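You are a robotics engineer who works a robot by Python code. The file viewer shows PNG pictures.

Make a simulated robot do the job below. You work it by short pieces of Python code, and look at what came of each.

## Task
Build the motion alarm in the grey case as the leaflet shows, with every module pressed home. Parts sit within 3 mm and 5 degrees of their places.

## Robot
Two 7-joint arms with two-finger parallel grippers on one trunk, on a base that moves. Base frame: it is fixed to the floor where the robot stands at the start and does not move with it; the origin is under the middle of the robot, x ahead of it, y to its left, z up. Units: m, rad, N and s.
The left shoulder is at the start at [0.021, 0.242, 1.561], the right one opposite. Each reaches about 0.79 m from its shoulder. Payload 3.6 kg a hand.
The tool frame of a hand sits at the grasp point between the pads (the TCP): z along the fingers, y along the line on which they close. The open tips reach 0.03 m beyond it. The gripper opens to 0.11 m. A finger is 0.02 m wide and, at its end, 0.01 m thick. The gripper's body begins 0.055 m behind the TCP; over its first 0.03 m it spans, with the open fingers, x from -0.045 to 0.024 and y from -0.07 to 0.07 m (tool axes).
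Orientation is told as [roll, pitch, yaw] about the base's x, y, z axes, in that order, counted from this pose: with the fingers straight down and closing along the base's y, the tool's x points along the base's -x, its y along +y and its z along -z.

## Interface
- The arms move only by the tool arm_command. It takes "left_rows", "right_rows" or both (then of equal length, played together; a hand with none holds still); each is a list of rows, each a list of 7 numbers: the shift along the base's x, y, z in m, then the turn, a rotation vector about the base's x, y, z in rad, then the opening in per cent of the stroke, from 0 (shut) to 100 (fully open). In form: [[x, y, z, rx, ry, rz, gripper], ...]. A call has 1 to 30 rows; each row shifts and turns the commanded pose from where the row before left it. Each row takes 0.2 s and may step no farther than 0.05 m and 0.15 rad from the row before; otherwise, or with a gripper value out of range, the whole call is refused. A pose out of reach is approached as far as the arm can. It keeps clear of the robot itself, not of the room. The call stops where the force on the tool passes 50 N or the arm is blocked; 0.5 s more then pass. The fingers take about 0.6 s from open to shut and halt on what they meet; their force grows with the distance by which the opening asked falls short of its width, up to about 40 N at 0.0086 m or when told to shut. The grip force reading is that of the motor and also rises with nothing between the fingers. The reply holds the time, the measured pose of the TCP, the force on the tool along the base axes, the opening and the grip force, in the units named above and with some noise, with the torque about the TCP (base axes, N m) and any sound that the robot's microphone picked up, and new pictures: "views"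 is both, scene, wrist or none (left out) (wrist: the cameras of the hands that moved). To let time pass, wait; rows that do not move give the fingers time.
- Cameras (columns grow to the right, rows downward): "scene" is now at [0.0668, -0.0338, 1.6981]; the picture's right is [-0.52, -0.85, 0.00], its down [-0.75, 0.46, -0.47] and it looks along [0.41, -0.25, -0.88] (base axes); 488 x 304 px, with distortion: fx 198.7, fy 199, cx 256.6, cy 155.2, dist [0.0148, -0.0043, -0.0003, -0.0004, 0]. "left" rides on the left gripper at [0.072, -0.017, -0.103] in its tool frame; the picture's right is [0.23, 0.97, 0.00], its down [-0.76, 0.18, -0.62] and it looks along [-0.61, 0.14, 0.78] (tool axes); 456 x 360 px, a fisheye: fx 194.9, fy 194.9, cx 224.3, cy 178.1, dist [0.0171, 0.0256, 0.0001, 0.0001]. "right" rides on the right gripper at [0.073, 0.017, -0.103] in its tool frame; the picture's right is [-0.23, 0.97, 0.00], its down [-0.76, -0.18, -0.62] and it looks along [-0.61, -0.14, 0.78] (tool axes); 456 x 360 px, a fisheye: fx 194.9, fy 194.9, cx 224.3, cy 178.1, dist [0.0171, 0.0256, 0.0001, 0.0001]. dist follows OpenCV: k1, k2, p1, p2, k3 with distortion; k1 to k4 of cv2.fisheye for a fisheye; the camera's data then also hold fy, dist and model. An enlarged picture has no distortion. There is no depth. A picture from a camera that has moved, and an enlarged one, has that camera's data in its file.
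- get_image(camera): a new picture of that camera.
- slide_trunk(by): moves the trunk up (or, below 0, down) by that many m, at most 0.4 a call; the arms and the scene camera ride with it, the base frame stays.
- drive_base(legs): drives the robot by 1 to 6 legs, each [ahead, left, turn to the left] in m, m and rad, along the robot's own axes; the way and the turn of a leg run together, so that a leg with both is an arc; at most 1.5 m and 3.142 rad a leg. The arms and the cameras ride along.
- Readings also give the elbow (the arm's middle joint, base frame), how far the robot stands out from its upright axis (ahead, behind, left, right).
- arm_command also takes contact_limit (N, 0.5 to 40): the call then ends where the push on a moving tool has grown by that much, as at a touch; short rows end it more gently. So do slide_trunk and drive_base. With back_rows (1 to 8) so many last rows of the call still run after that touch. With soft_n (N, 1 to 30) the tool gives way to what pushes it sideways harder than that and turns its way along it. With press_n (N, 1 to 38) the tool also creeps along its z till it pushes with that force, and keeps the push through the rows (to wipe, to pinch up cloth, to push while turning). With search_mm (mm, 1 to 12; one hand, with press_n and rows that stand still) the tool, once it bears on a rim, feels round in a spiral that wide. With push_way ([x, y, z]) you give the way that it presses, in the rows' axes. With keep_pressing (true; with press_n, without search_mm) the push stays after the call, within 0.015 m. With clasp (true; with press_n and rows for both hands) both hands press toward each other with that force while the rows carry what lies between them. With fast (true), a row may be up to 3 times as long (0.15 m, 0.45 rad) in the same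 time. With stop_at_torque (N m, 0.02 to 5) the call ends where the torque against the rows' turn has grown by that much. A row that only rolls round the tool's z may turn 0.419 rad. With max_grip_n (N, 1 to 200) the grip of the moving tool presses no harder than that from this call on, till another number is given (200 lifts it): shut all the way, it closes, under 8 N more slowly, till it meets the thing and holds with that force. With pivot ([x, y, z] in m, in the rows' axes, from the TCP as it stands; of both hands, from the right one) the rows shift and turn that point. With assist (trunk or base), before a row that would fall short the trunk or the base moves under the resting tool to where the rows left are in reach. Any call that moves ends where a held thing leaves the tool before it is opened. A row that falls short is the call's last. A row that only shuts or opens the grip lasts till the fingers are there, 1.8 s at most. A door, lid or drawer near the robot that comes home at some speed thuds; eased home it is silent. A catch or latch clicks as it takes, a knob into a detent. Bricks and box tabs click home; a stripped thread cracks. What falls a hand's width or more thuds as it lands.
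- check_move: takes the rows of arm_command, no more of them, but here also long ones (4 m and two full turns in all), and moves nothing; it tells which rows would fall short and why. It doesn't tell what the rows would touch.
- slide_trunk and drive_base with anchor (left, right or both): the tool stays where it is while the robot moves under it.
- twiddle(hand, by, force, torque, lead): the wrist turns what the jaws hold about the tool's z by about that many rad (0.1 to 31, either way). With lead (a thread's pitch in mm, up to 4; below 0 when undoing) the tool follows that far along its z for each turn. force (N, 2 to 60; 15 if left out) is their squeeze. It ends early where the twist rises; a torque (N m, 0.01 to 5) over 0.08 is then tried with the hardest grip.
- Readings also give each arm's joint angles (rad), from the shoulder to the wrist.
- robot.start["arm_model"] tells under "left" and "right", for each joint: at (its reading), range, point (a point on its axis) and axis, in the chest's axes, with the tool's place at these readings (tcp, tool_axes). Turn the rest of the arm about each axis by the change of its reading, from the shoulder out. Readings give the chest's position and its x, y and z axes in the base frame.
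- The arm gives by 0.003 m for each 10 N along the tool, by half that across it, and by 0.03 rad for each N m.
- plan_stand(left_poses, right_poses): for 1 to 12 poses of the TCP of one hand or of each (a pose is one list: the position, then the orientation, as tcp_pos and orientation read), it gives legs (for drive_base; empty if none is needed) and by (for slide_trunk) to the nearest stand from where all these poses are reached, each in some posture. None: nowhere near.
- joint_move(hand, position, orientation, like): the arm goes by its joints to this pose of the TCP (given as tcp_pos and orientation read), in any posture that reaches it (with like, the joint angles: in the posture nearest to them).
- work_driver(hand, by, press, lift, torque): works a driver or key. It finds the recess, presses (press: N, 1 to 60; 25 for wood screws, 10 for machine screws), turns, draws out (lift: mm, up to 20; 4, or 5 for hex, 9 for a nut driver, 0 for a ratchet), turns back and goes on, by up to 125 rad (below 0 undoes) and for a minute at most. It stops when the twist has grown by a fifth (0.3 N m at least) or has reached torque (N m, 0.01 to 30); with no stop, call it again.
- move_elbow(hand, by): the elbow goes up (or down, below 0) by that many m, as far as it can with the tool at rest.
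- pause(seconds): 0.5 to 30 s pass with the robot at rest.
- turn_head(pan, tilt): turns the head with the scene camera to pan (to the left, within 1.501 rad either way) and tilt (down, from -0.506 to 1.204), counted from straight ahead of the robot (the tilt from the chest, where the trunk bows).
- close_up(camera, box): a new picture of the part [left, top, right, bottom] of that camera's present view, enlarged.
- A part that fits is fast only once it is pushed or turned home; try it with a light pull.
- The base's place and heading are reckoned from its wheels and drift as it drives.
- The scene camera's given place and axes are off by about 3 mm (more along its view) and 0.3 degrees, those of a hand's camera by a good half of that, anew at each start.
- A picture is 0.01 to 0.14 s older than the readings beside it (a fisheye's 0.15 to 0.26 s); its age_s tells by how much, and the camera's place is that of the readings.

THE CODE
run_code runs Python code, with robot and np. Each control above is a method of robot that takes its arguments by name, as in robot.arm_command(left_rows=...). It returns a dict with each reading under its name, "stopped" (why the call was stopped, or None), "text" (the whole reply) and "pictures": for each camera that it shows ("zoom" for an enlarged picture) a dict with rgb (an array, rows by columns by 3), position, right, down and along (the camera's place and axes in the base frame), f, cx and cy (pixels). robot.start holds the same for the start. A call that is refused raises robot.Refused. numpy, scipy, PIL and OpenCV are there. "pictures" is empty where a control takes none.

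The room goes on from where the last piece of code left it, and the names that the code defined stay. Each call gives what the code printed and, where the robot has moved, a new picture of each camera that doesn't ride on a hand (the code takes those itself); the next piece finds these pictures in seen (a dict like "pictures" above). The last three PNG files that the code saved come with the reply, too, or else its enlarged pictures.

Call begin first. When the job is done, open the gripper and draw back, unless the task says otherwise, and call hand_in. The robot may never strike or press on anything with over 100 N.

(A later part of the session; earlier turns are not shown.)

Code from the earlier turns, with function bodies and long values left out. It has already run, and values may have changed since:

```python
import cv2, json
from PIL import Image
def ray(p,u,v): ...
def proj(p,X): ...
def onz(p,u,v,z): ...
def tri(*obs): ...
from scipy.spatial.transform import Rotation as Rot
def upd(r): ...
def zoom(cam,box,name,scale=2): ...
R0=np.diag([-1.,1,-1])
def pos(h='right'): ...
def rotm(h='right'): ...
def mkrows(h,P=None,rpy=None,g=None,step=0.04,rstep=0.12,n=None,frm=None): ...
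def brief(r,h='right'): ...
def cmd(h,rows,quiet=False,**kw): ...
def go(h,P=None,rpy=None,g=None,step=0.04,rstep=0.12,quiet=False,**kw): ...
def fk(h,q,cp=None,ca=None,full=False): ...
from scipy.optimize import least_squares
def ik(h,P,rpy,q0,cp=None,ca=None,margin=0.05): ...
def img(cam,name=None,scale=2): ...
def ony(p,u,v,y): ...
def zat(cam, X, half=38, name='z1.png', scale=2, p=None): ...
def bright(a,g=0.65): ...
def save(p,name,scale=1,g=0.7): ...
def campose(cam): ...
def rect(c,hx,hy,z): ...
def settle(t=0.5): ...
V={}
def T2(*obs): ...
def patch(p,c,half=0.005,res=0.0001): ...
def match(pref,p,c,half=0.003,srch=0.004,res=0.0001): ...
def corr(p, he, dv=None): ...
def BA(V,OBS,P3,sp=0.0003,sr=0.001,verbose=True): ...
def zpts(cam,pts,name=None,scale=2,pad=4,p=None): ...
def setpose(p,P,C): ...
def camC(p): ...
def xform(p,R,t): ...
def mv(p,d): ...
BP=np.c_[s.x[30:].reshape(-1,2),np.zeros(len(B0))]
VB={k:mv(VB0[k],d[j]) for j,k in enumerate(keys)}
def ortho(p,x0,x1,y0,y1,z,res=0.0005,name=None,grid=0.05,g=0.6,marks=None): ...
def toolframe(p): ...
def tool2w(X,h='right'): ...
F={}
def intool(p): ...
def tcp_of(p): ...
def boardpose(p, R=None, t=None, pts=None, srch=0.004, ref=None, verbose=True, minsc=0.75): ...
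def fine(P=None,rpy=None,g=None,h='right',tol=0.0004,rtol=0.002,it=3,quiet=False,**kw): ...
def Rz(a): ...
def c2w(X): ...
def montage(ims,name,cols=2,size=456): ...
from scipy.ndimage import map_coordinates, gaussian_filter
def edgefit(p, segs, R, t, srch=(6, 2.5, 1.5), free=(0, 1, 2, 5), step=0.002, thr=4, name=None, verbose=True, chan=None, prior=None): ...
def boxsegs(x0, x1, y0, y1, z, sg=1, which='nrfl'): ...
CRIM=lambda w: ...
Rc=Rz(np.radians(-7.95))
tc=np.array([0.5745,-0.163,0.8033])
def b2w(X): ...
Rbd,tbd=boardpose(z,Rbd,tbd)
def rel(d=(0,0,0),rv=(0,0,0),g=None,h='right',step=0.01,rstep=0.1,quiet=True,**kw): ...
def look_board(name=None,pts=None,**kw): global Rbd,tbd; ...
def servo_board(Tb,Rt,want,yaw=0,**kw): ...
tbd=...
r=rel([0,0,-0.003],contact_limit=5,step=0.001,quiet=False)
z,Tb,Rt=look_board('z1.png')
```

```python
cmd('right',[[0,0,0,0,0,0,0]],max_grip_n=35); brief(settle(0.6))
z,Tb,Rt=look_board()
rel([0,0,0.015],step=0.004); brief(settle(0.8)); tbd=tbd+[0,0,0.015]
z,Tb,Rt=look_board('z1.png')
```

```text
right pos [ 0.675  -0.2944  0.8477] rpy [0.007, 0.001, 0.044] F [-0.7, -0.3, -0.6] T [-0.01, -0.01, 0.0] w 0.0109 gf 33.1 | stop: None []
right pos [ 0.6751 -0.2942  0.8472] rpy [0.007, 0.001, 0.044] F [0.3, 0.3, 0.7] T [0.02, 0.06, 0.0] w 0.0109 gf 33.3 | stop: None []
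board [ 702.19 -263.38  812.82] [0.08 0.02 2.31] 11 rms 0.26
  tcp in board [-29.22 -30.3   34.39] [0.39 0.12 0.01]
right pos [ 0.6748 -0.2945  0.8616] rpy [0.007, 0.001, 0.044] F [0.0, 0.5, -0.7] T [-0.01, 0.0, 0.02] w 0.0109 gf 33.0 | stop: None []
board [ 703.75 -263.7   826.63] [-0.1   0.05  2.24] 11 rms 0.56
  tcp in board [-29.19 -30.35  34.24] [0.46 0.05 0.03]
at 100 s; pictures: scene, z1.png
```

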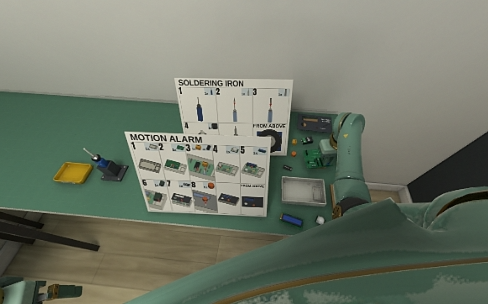

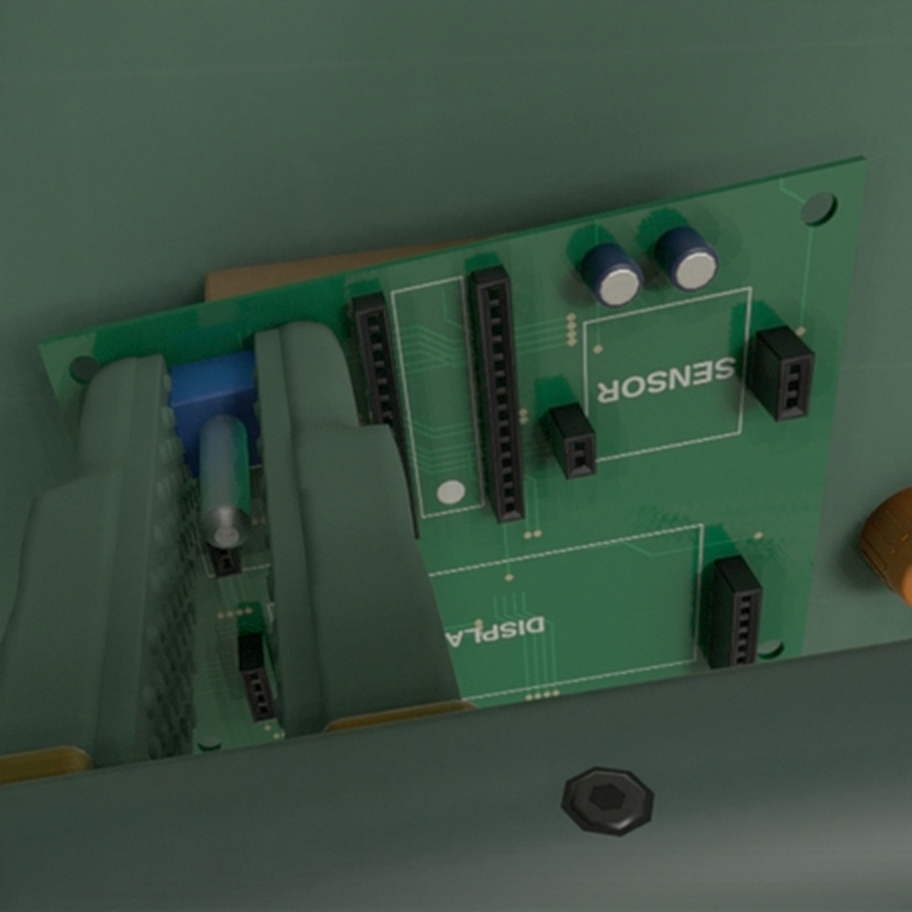

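```python
def held_from(z,R,t):
    T,Rt_=tcp_of(z); return Rt_.T@R, Rt_.T@(t-T)   # part in tool frame
def held_now(H,z=None):
    if z is None: T,Rt_=pos(),rotm()@R0
    else: T,Rt_=tcp_of(z)
    return Rt_@H[0], Rt_@H[1]+T
HB=held_from(z,Rbd,tbd)
go('right',[pos()[0],pos()[1],0.90],step=0.015,quiet=True)
def tcp_for(H,R,t):
    Rt_=R@H[0].T; return t-Rt_@H[1], Rot.from_matrix(Rt_@R0).as_euler('xyz')
P_,rpy_=tcp_for(HB,Rc,tc+[0,0,0.06]); print(P_,rpy_)
go('right',P_,rpy_,step=0.02,rstep=0.05,quiet=True)
P_,rpy_=tcp_for(HB,Rc,tc+[0,0,0.032]); fine(P_,rpy_,it=1,step=0.01)
def look_bc(name=None,srch=(6,2.5,1.5)):
    global Rbd,tbd,Rc,tc,HB
    z=zpts('right',c2w([[a,b,0.02] for a in(-.052,.03) for b in (.062,-.102)]))
    Rbd,tbd=held_now(HB,z); Rbd,tbd=boardpose(z,Rbd,tbd,srch=0.002,verbose=False); HB=held_from(z,Rbd,tbd)
    Rc,tc=edgefit(z,CRIM('nrl'),Rc,tc,srch=srch,free=(0,1,2,5),name=name)
    d=(tbd-tc)@Rc; e=Rot.from_matrix(Rc.T@Rbd).as_euler('xyz'); print('  board in case',np.round(d*1000,2),np.round(np.degrees(e),2))
    return z,d,e
z,d,e=look_bc('e1.png')
```

```text
[ 0.5414 -0.189   0.8975] [ 0.008   0.0008 -0.1382]
right pos [ 0.5398 -0.1909  0.8702] rpy [0.002, -0.003, -0.138] F [-0.5, 0.6, 0.0] T [-0.02, 0.03, 0.01] w 0.0109 gf 32.9 | stop: None []
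fit [ 574.32 -162.66  805.4 ] [ 0.    0.   -7.97] n 171/174 med 0.03 px
  board in case [-1.96 -2.47 30.99] [-0.28 -0.14  0.05]
at 106 s; pictures: scene, e1.png
```

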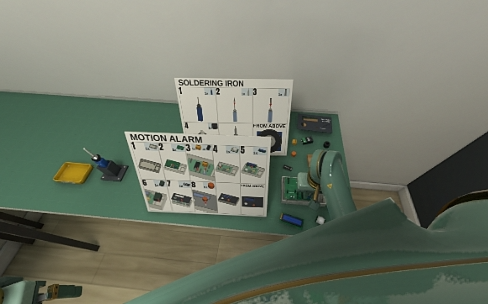

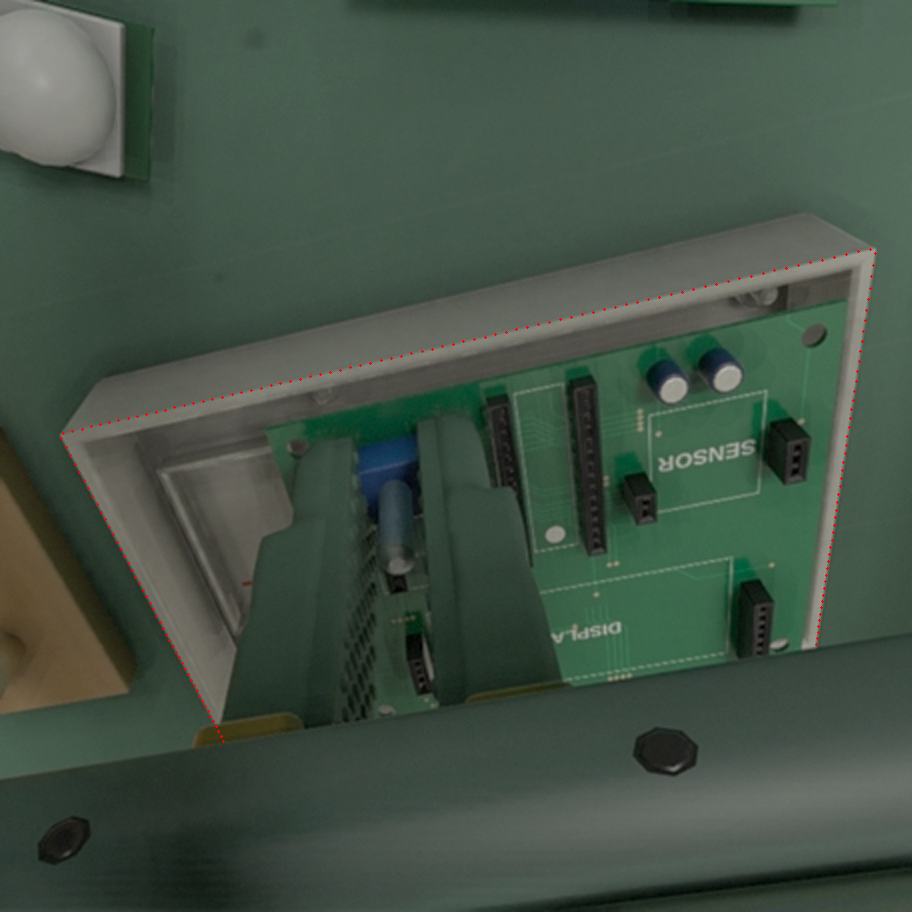

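```python
def servo_part(Rp,tp,Rw,tw,z=None,rot=True,**kw):
    # move the held part from pose (Rp,tp) to (Rw,tw)
    dR=Rw@Rp.T if rot else np.eye(3); T=pos() if z is None else tcp_of(z)[0]
    d=dR@(T-tp)+tw-T
    r=rel(d,Rot.from_matrix(dR).as_rotvec(),**kw); settle(0.5); return r
for Z in (0.026,0.025,0.012,0.010):
    r=servo_part(Rbd,tbd,Rc,tc+[0,0,Z],z,contact_limit=6,step=0.005)
    z,d,e=look_bc('e1.png')
    if r['stopped']: break
```

```text
fit [ 576.36 -164.09  805.34] [ 0.  0. -8.] n 167/174 med 0.04 px
  board in case [ 0.18  0.34 25.05] [ 0.12  0.22 -0.26]
fit [ 576.37 -164.16  805.37] [ 0.  0. -8.] n 168/174 med 0.04 px
  board in case [ 0.19  0.31 25.01] [ 0.11  0.18 -0.25]
fit [ 575.21 -163.34  803.29] [ 0.    0.   -8.03] n 156/174 med 0.05 px
  board in case [-1.81 -0.45 12.67] [-0.14 -0.13  0.02]
fit [ 574.28 -163.29  805.14] [ 0.    0.   -8.01] n 79/174 med 0.02 px
  board in case [ 3.16 -0.21  9.53] [-0.09  0.04 -0.01]
at 111 s; pictures: scene, e1.png
```

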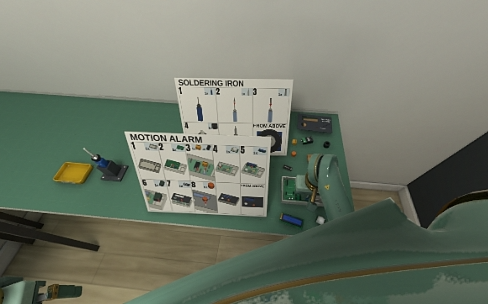

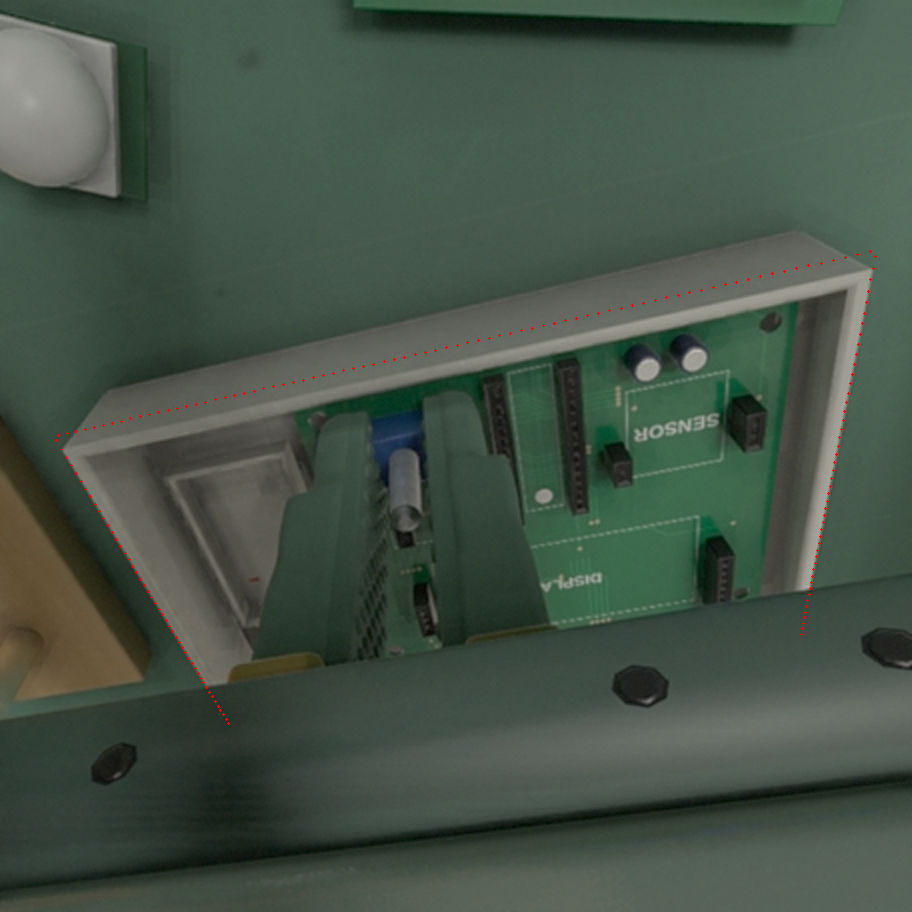

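```python
def look_bc(name=None,srch=(9,4,2,1.5)):
    global Rbd,tbd,Rc,tc,HB
    z=zpts('right',c2w([[a,b,0.02] for a in(-.052,.03) for b in (.062,-.102)]))
    Rbd,tbd=held_now(HB,z); Rbd,tbd=boardpose(z,Rbd,tbd,srch=0.002,verbose=False); HB=held_from(z,Rbd,tbd)
    segs=boxsegs(-.0486,.0486,-.09925,.0587,0.0207,1,'n')+boxsegs(-.0486,.02,-.09925,.0587,0.0207,1,'rl')
    Rc,tc=edgefit(z,segs,Rc,np.array([0.576,-0.1635,0.8045]),srch=srch,free=(0,1,2,5),name=name)
    d=(tbd-tc)@Rc; e=Rot.from_matrix(Rc.T@Rbd).as_euler('xyz'); print('  board in case',np.round(d*1000,2),np.round(np.degrees(e),2))
    return z,d,e
z,d,e=look_bc('e1.png'); brief(settle(0.5))
```

```text
fit [ 577.31 -163.74  805.17] [ 0.    0.   -8.05] n 146/146 med 0.04 px
  board in case [ 0.09 -0.18  9.52] [-0.15  0.06  0.04]
right pos [ 0.5417 -0.1896  0.8493] rpy [0.004, -0.004, -0.137] F [0.3, -0.8, -0.7] T [-0.01, 0.01, 0.0] w 0.0109 gf 32.9 | stop: None []
at 112 s; pictures: scene, e1.png
```

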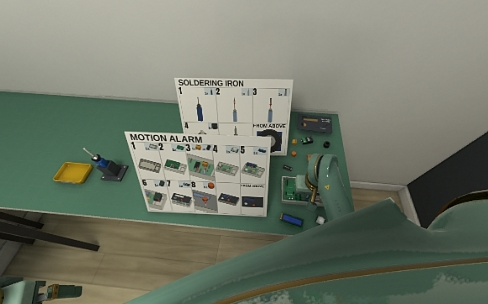

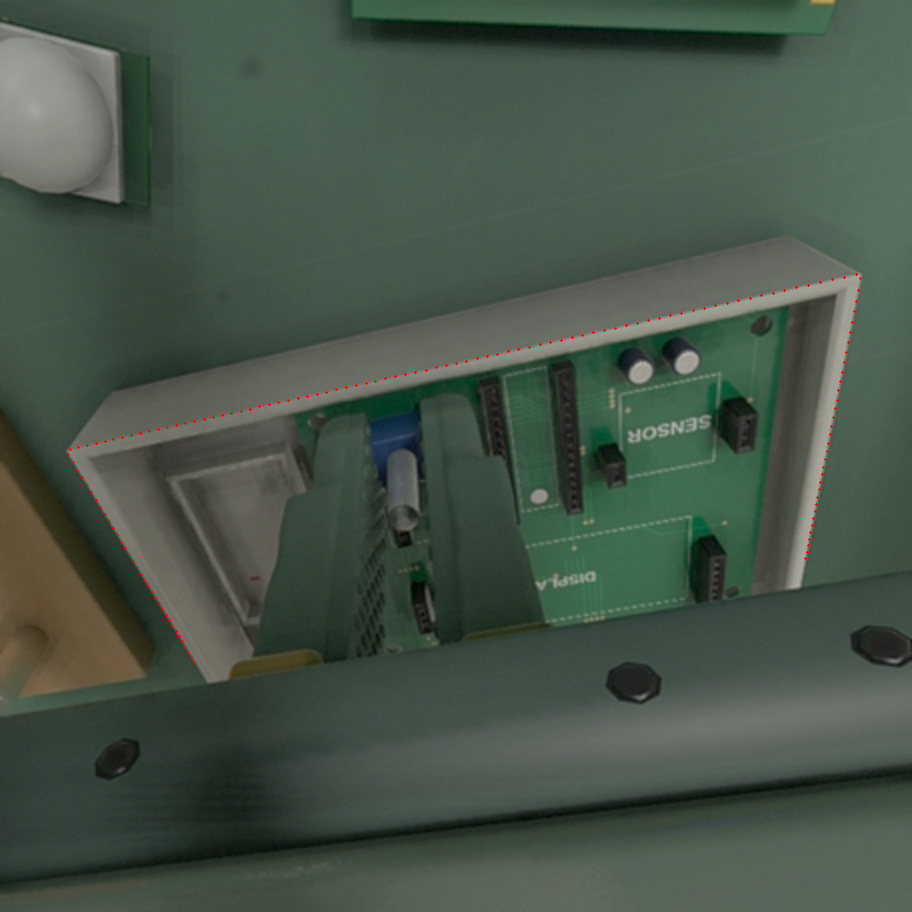

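```python
for Z in (0.0075,0.0055,0.003):
    r=servo_part(Rbd,tbd,Rc,tc+[0,0,Z],z,rot=False,contact_limit=6,step=0.001)
    brief(settle(0.5)); z,d,e=look_bc('e1.png')
    if r['stopped']: break
```

```text
right pos [ 0.5443 -0.1895  0.8478] rpy [0.004, -0.004, -0.137] F [0.1, 0.0, -0.4] T [0.0, 0.02, 0.02] w 0.0109 gf 33.5 | stop: None []
fit [ 575.93 -163.48  804.12] [ 0.    0.   -7.96] n 146/146 med 0.06 px
  board in case [0.4  1.04 7.67] [-0.1  -0.07  0.05]
right pos [ 0.5434 -0.1883  0.8454] rpy [0.004, -0.004, -0.137] F [0.3, -0.7, -0.5] T [0.0, 0.04, 0.0] w 0.0109 gf 33.3 | stop: None []
fit [ 576.04 -164.23  804.58] [ 0.    0.   -8.03] n 146/146 med 0.05 px
  board in case [0.22 0.27 5.67] [-0.05 -0.01  0.1 ]
right pos [ 0.5426 -0.1898  0.8419] rpy [0.002, -0.005, -0.138] F [0.8, 0.7, 0.2] T [0.0, 0.0, 0.03] w 0.0109 gf 33.4 | stop: None []
fit [ 576.2  -163.04  805.42] [ 0.    0.   -8.07] n 146/146 med 0.05 px
  board in case [-0.39 -0.18  3.02] [-0.04  0.03  0.06]
at 118 s; pictures: scene, e1.png
```

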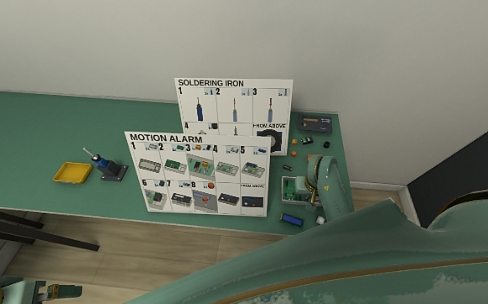

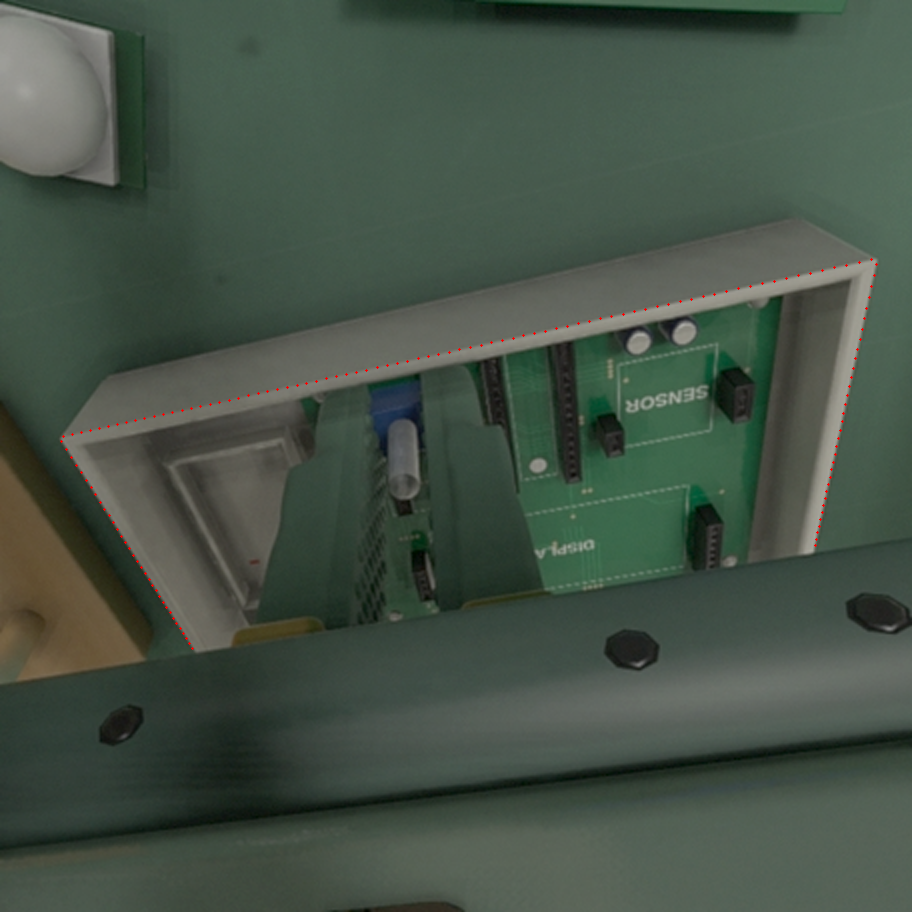

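```python
r=rel([0.0002,0.0001,-0.006],contact_limit=7,step=0.0007,quiet=False)
brief(settle(0.5)); z,d,e=look_bc('e1.png')
```

```text
right pos [ 0.5411 -0.189   0.8395] rpy [0.003, -0.002, -0.136] F [0.2, -1.0, 1.8] T [-0.02, 0.06, 0.0] w 0.0109 gf 33.2 | stop: stopped in row 9 (right hand): the force on the tool changed by as much as was asked; the commanded pose now lies on the row's line, as far along as the tool got ["stopped in row 9 (right hand): the force on the tool changed by as much as was asked; the commanded pose now lies on the row's line, as far along as the tool got"]
right pos [ 0.5411 -0.189   0.8395] rpy [0.003, -0.002, -0.138] F [0.3, -0.5, 1.2] T [0.01, 0.04, 0.02] w 0.0109 gf 33.4 | stop: None []
fit [ 574.28 -163.55  805.24] [ 0.    0.   -7.95] n 145/146 med 0.06 px
  board in case [-0.39  0.35  0.12] [0.04 0.08 0.02]
at 121 s; pictures: scene, e1.png
```

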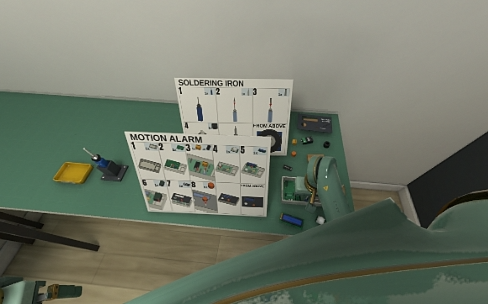

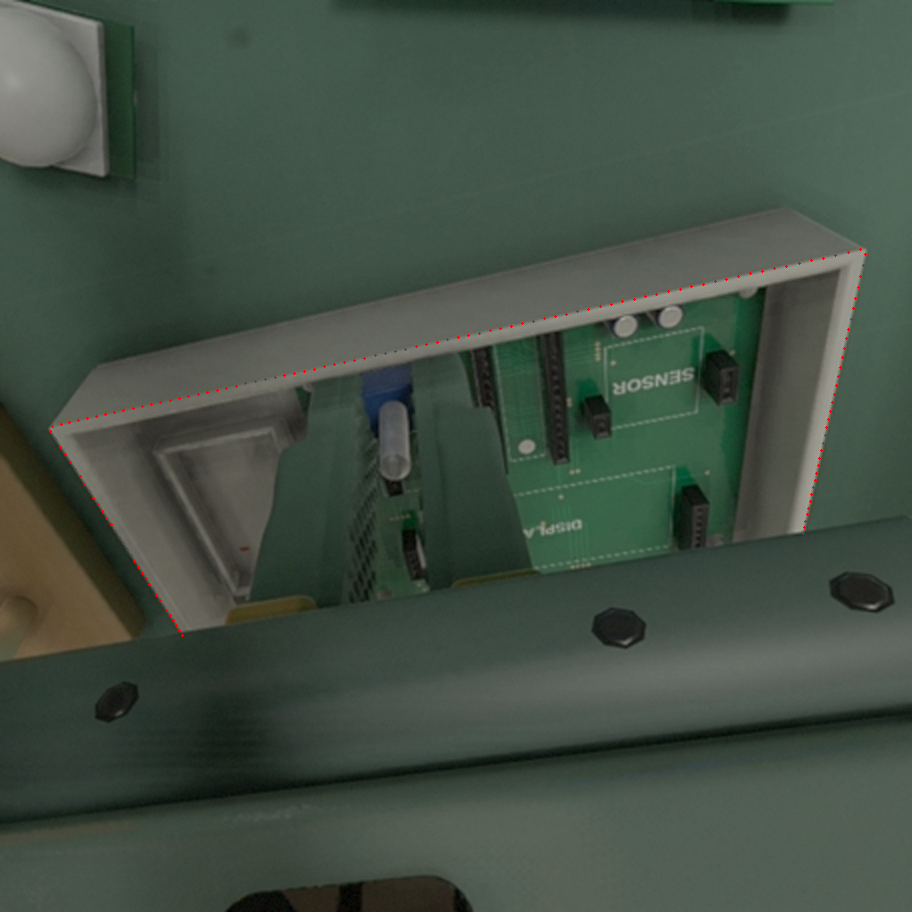

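```python
r=cmd('right',[[0,0,0,0,0,0,0]]*8,press_n=12); 
brief(settle(0.5)); z,d,e=look_bc()
cmd('right',[[0,0,0,0,0,0,15]]); settle(0.5)
rel([0,0,0.05],step=0.008,quiet=False)
fine([0.595,-0.175,0.895],[0,0,-0.139],g=100,it=1)
Rbd,tbd=Rc.copy(),tc.copy()
z=zpts('right',c2w([[a,b,0.02] for a in(-.052,.052) for b in (.062,-.102)]),'z1.png')
Rbd,tbd=boardpose(z,Rbd,tbd)
Rc,tc=edgefit(z,CRIM('nrlf'),Rc,tc,srch=(9,4,2,1.5),free=(0,1,2,5))
print('board in case',np.round((tbd-tc)@Rc*1000,2),np.round(np.degrees(Rot.from_matrix(Rc.T@Rbd).as_euler('xyz')),2))
```

```text
right pos [ 0.5412 -0.1888  0.8394] rpy [0.003, -0.002, -0.138] F [-1.6, -1.6, 12.2] T [0.03, 0.19, 0.01] w 0.0109 gf 33.8 | stop: None []
right pos [ 0.5413 -0.1888  0.8394] rpy [0.003, -0.002, -0.138] F [-1.0, -0.4, 12.1] T [0.0, 0.14, 0.0] w 0.0109 gf 33.9 | stop: None []
fit [ 574.4  -163.34  805.15] [ 0.    0.   -7.98] n 145/146 med 0.07 px
  board in case [-0.26  0.36 -0.05] [-0.03  0.07 -0.02]
right pos [ 0.5413 -0.1887  0.8392] rpy [0.003, -0.004, -0.138] F [0.7, 0.0, 0.3] T [0.0, -0.01, -0.04] w 0.0168 gf 0.1 | stop: None []
right pos [ 0.5419 -0.1893  0.8846] rpy [0.003, -0.004, -0.138] F [-0.5, -0.9, -0.3] T [0.01, -0.03, -0.01] w 0.0168 gf 0.1 | stop: None []
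right pos [ 0.5948 -0.1755  0.896 ] rpy [0.003, 0.005, -0.138] F [0.1, -0.3, -0.2] T [-0.02, -0.02, -0.01] w 0.1097 gf 0.1 | stop: None []
board [ 573.05 -164.03  805.5 ] [ -0.06   0.15 -11.67] 15 rms 0.18
fit [ 573.04 -163.66  805.46] [  0.     0.   -11.86] n 241/252 med 0.04 px
board in case [ 0.08 -0.36  0.05] [-0.06  0.15  0.18]
at 128 s; pictures: scene, z1.png
```

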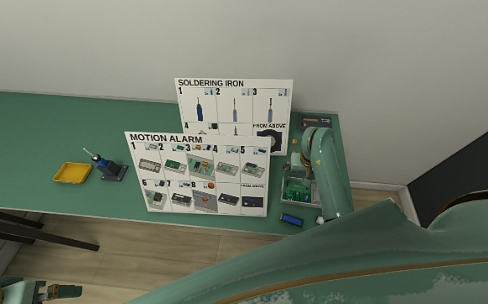

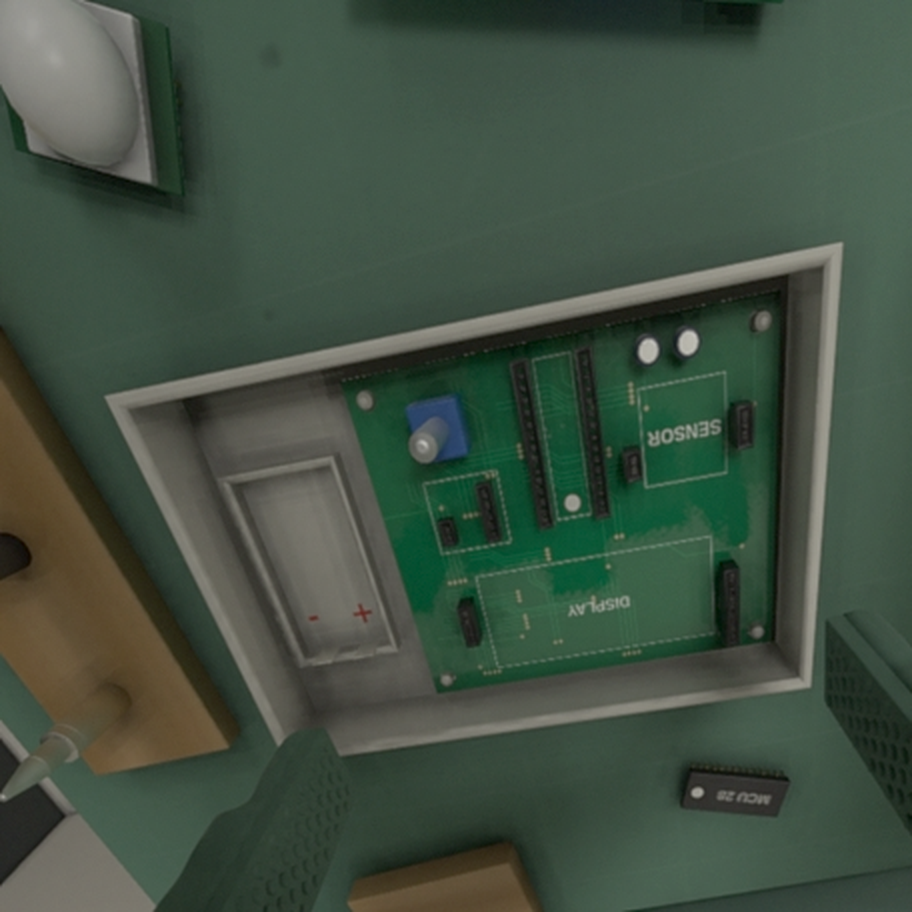

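```python
go('right',[0.64,-0.19,0.90],[0,0,0.5],g=40,quiet=True)
fine([0.655,-0.185,0.885],[0,0,1.13],g=40,it=1)
V['h2']=zpts('right',rect([0.664,-0.141],0.022,0.024,0.803),'z1.png')
fine([0.665,-0.15,0.875],[0,0,1.13],g=40,it=1,step=0.01)
V['h3']=zpts('right',rect([0.664,-0.141],0.022,0.024,0.803),'z2.png')
zs3=zpts('scene',[[0.55,0.0,0.8],[0.55,-0.25,0.8],[0.72,-0.25,1.1],[0.72,0,1.1]],'z3.png')
```

```text
right pos [ 0.6537 -0.184   0.8821] rpy [0.005, 0.002, 1.126] F [0.2, 1.2, 0.6] T [0.02, 0.0, 0.02] w 0.0438 gf 0.1 | stop: None []
right pos [ 0.6643 -0.1531  0.8766] rpy [-0.001, -0.001, 1.134] F [0.5, -0.3, -0.2] T [-0.03, 0.02, 0.01] w 0.0438 gf 0.0 | stop: None []
at 133 s; pictures: scene, z1.png, z2.png, z3.png
```

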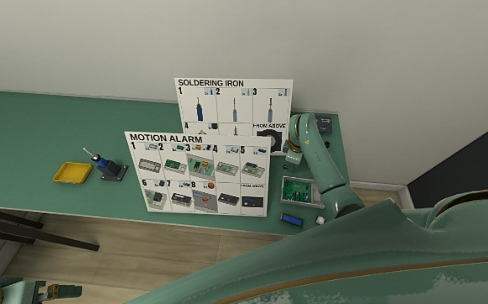

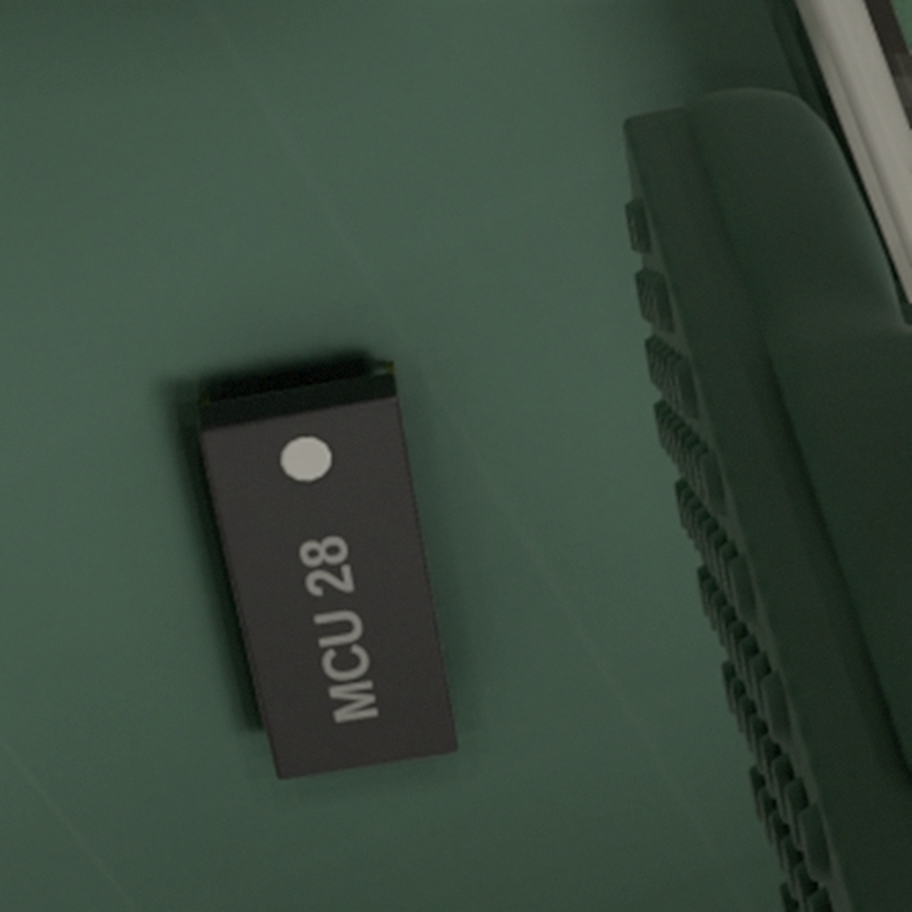

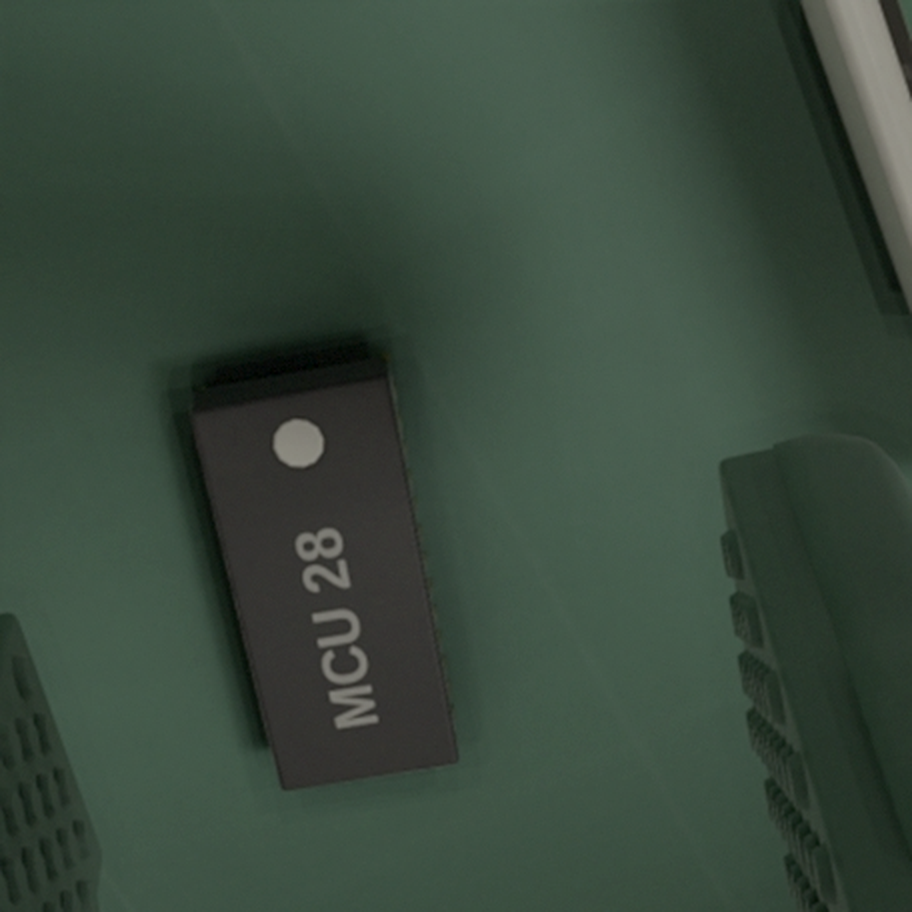

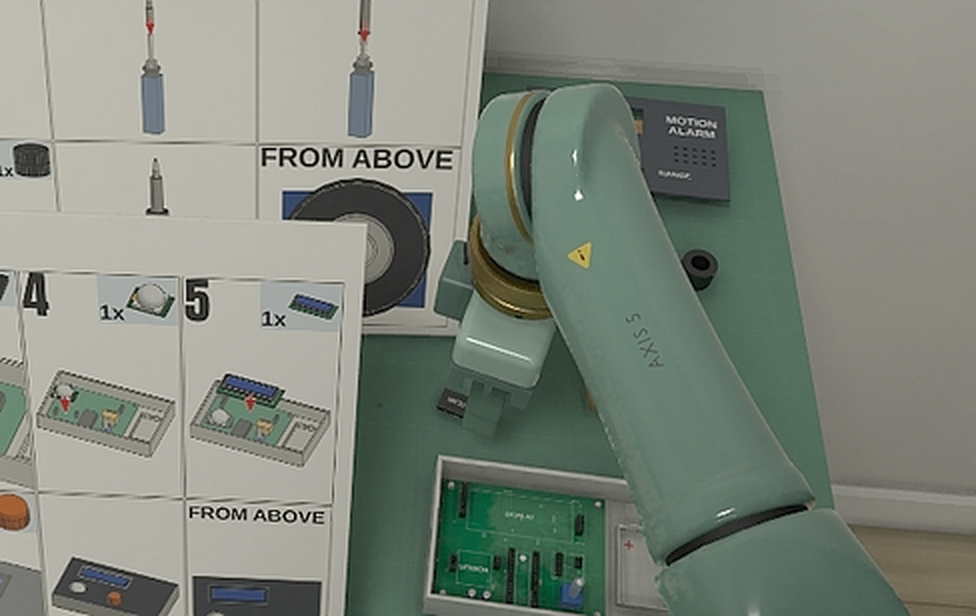

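```python
cc={'dotN':[(265,478),(398,397),(388,376)],'dotF':[(223,631),(201,431),(193,412)],'endN':[(669,527),(458,750),(459,762)],'endF':[(613,678),(278,778),(284,790)],'dot':[(290,564),(306,458),(298,443)]}
Q={}
for k,v in cc.items():
    Q[k],e=T2(('h1',*v[0]),('h2',*v[1]),('h3',*v[2])); print(k,Q[k],e)
zt=np.mean([Q[k][2] for k in Q])
for n,i in (('h1',0),('h2',1),('h3',2)):
    c={k:onz(V[n],v[i][0]/2-.25,v[i][1]/2-.25,zt) for k,v in cc.items()}
    ax=(c['dotN']+c['dotF']-c['endN']-c['endF'])/2
    print(n,'L',np.linalg.norm(ax),'W',np.linalg.norm(c['dotN']-c['dotF']),np.linalg.norm(c['endN']-c['endF']),'yaw',np.degrees(np.arctan2(ax[1],ax[0])),'ctr',(c['dotN']+c['dotF']+c['endN']+c['endF'])/4)
    if n=='h1': Rh=Rz(np.arctan2(ax[1],ax[0])); th=(c['dotN']+c['dotF']+c['endN']+c['endF'])/4
q=xform(V['h1'],Rh.T,-Rh.T@th)
print('side',[np.round(ony(q,u/2-.25,v/2-.25,y)*1000,1) for (u,v,y) in [(265,478,-.0083),(262,459,-.0083),(660,508,-.0083),(271,439,-.0078),(636,483,-.0078)]])
```

```text
dotN [ 0.6611 -0.1545  0.8064] [0.3, 0.5, 0.7]
dotF [ 0.6749 -0.1616  0.8062] [0.3, 0.5, 0.7]
endN [ 0.6777 -0.123   0.8059] [0.4, 0.4, 0.5]
endF [ 0.6917 -0.1301  0.8057] [0.5, 0.4, 0.5]
dot [ 0.6701 -0.1545  0.8063] [0.4, 0.5, 0.7]
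h1 L 0.03560604987737222 W 0.015440861020334566 0.01559603428719447 yaw -117.87917380605444 ctr [ 0.6765 -0.1421  0.8061]
h2 L 0.0349182692152246 W 0.015494645176691427 0.01559145779439678 yaw -117.83138173788143 ctr [ 0.676  -0.142   0.8061]
h3 L 0.035513436944049986 W 0.015612721382752414 0.015620752855839653 yaw -117.6850645764889 ctr [ 0.6764 -0.143   0.8061]
side [array([18.2, -8.3,  1.1]), array([18. , -8.3, -2.2]), array([-17.3,  -8.3,  -2.3]), array([16.3, -7.8, -7. ]), array([-16.6,  -7.8,  -7.3])]
at 133 s; pictures: none, as the robot has not moved
```

```python
def onx(p,u,v,x):
    o,d=ray(p,u,v); return o+d*(x-o[0])/d[0]
q=intool(F[0])
for u,v in [(385,175),(482,154),(545,142),(595,155),(620,205),(652,370),(700,371),(735,530),(790,870),(290,215),(268,330),(266,432),(180,482),(150,730),(112,900)]:
    print((u,v),np.round(onx(q,u/2-.25,v/2-.25,0.009)*1000,1))
def sweep(views,c,hx,hy,zs_,res=0.0001):
    best=[]
    for Z in zs_:
        ims=[]
        for p in views:
            X,Y=np.meshgrid(c[0]+np.arange(-hx,hx,res),c[1]+np.arange(-hy,hy,res),indexing='ij')
            uv=proj(p,np.stack([X.ravel(),Y.ravel(),np.full(X.size,Z)],1)).astype(np.float32)
            g=cv2.remap(bright(p['rgb']),uv[:,0].reshape(X.shape),uv[:,1].reshape(X.shape),cv2.INTER_CUBIC).astype(float)[:,:,0]; g=g-g.mean(); ims.append(g.ravel()/np.linalg.norm(g))
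        M=np.array(ims); C=M@M.T; n=len(ims); best.append((C.sum()-n)/(n*n-n))
    i=int(np.argmax(best)); return round(zs_[i]*1000,2),round(best[i],2)
vs=[VB[k] for k in ('b0','b1','b2','b3','b4')]
for nm,c,hx,hy in [('railL',(-.0205,.0065),.018,.0021),('relay5',(-.008,-.0233),.007,.0021),('sens3',(-.0175,.0427),.0048,.0025),('sens2',(-.0133,.0152),.0035,.0025),('disp8',(.027,.0385),.011,.0025),('disp4',(.02,-.0357),.006,.0025)]:
    print(nm,sweep(vs,c,hx,hy,np.arange(0.002,0.014,0.0001)))
```

```text
(385, 175) [ 9.  -3.2 32.2]
(482, 154) [ 9.   2.8 32.2]
(545, 142) [ 9.   6.6 32. ]
(595, 155) [ 9.   9.5 28.8]
(620, 205) [ 9.  10.6 22. ]
(652, 370) [ 9.  11.1  3.7]
(700, 371) [ 9.  13.5  2.7]
(735, 530) [  9.   13.8 -11.5]
(790, 870) [  9.   13.7 -34.3]
(290, 215) [ 9.  -9.  29.5]
(268, 330) [ 9.  -9.7 16. ]
(266, 432) [ 9.  -9.2  5.2]
(180, 482) [  9.  -13.6   2. ]
(150, 730) [  9.  -13.2 -18.3]
(112, 900) [  9.  -13.8 -29.3]
railL (np.float64(4.0), np.float64(0.78))
relay5 (np.float64(4.0), np.float64(0.83))
sens3 (np.float64(8.2), np.float64(0.81))
sens2 (np.float64(8.3), np.float64(0.71))
disp8 (np.float64(8.0), np.float64(0.84))
disp4 (np.float64(8.0), np.float64(0.49))
at 133 s; pictures: none, as the robot has not moved
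```

```python
def avgortho(views,x0,x1,y0,y1,Z,res,name,grid,marks=None,g=0.45):
    ims=[ortho(p,x0,x1,y0,y1,Z,res,None,grid,g,marks).astype(float) for p in views]
    Image.fromarray(np.mean(ims,0).astype(np.uint8)).save(name)
avgortho(vs[1:],-.043,.004,-.043,.014,0.004,0.00006,'o1.png',0.005)
avgortho(vs[1:],-.028,-.003,.008,.050,0.0082,0.00005,'o2.png',0.005)
avgortho(vs[1:],.008,.043,-.045,.047,0.008,0.00008,'o3.png',0.005)
```

```text
at 133 s; pictures: o1.png, o2.png, o3.png
```

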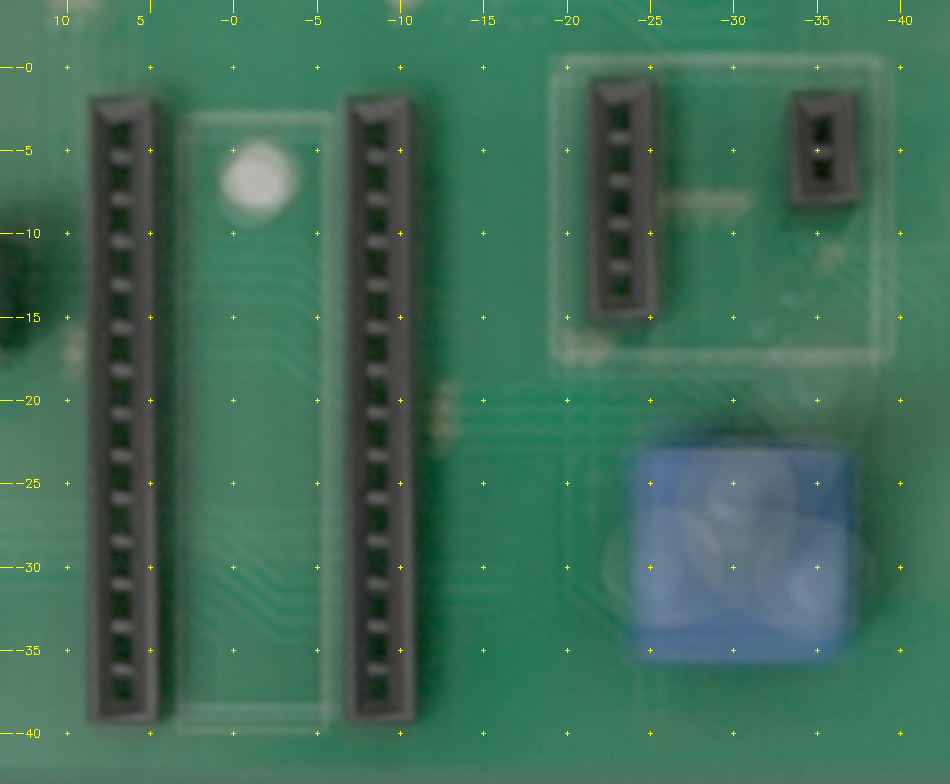

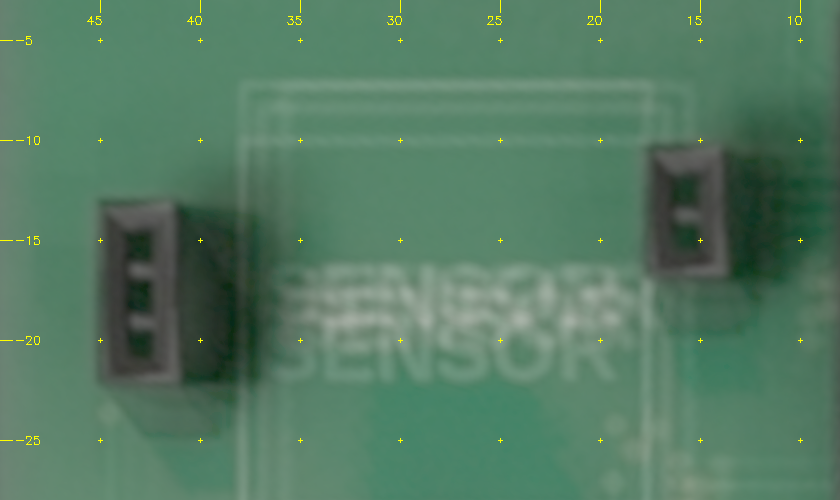

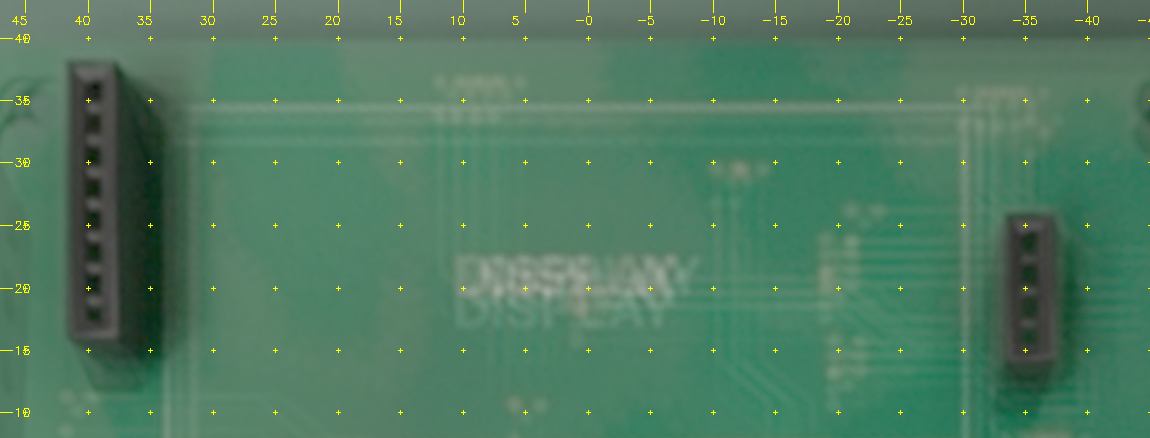

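```python
def ncc_pose(p,ref,pts,R,t,free=(0,1,2,5),verbose=True,blur=(2.0,0.8),chan=(.4,.3,.3),tiltprior=None):
    # align the part's flat pattern (ref: picture posed in the part's frame) with picture p
    free=list(free); R=R.copy(); t=np.array(t,float)
    def px(q,Rq,tq): 
        c=pts.mean(0); a=proj(q,np.array([c,c+[1e-3,0,0],c+[0,1e-3,0]])@Rq.T+tq); return np.sqrt(abs(np.cross(np.r_[a[1]-a[0],0],np.r_[a[2]-a[0],0])[2]))
    s0=px(ref,np.eye(3),np.zeros(3)); s1=px(p,R,t)
    for b in blur:
        bm=b/min(s0,s1)
        g0=gaussian_filter(bright(ref['rgb']).astype(float)@np.array(chan),bm*s0); g1=gaussian_filter(bright(p['rgb']).astype(float)@np.array(chan),bm*s1)
        uv=proj(ref,pts); a=map_coordinates(g0,[uv[:,1],uv[:,0]],order=1); a=(a-a.mean())/a.std()
        def app(x):
            d=np.zeros(6); d[free]=x; return Rot.from_rotvec(d[3:]).as_matrix()@R,t+d[:3]
        def f(x):
            R2,t2=app(x); uv=proj(p,pts@R2.T+t2); c=map_coordinates(g1,[uv[:,1],uv[:,0]],order=1,mode='nearest'); return (c-c.mean())/c.std()-a
        s=least_squares(f,np.zeros(len(free)),x_scale=[1e-3 if i<3 else 3e-2 for i in free],diff_step=None,jac=lambda x:np.stack([(f(x+e)-f(x-e))/(2*e.sum()) for e in np.diag([3e-5 if i<3 else 1e-3 for i in free])],1),loss='soft_l1',f_scale=0.5); R,t=app(s.x)
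    if verbose: print('ncc',np.round(t*1000,2),np.round(np.degrees(Rot.from_matrix(R).as_euler('xyz')),2),'corr %.3f'%(1-np.mean(s.fun**2)/2))
    return R,t
def grid(x0,x1,y0,y1,z=0,res=0.00025):
    X,Y=np.meshgrid(np.arange(x0,x1,res),np.arange(y0,y1,res),indexing='ij'); return np.stack([X.ravel(),Y.ravel(),np.full(X.size,z)],1)
Rh=Rz(np.radians(-117.7)); th=np.array([0.6764,-0.143,0.8061])
CHIPREF=xform(V['h3'],Rh.T,-Rh.T@th); CHIPPTS=grid(-.014,.0165,-.004,.004)
def part_in(z,R,t):
    T,Rt_=tcp_of(z); Tb=(T-t)@R; Rr=R.T@Rt_@R0
    print('  tcp in part',np.round(Tb*1000,2),np.round(np.degrees(Rot.from_matrix(Rr).as_euler('xyz')),2)); return Tb,Rr
def servo_to(R,Tb,Rr,want,yaw,rot=True,**kw):
    d=R@(np.array(want)-Tb); rv=R@Rot.from_matrix(Rz(yaw)@Rr.T).as_rotvec() if rot else np.zeros(3)
    r=rel(d,rv,**kw); settle(0.5); return r
def coarse(p,ref,R,t,c,half,srch=0.005):
    X,sc=match(ref,xform(p,R.T,-R.T@t),np.array(c,float),half,srch,0.0001); return t+R@(X-np.array(c,float)),sc
def look_chip(name=None,free=(0,1,2,5),pts=None):
    global Rh,th
    z=zpts('right',np.array(rect([0,0],0.024,0.02,0))@Rh.T+th,name)
    th,sc=coarse(z,CHIPREF,Rh,th,[0.011,0,0],0.004)
    Rh,th=ncc_pose(z,CHIPREF,CHIPPTS if pts is None else pts,Rh,th,free=free)
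    return (z,*part_in(z,Rh,th))
z,Tb,Rr=look_chip()
servo_to(Rh,Tb,Rr,[-.0068,0,0.045],np.pi,g=22,step=0.008,contact_limit=6)
z,Tb,Rr=look_chip()
servo_to(Rh,Tb,Rr,[-.0068,0,0.034],np.pi,step=0.004,contact_limit=6)
z,Tb,Rr=look_chip('z1.png')
```

```text
ncc [ 676.56 -142.89  805.64] [   0.     0.  -117.7] corr 0.999
  tcp in part [14.57 -7.11 71.28] [  -0.07   -0.01 -177.36]
ncc [ 677.01 -141.99  806.17] [   0.      0.   -117.69] corr 0.895
  tcp in part [-9.03 -0.51 44.06] [  -0.18   -0.16 -179.81]
ncc [ 677.68 -141.42  805.76] [   0.      0.   -117.75] corr 0.902
  tcp in part [-7.17  0.66 33.9 ] [ -0.18  -0.1  179.76]
at 138 s; pictures: scene, z1.png
```

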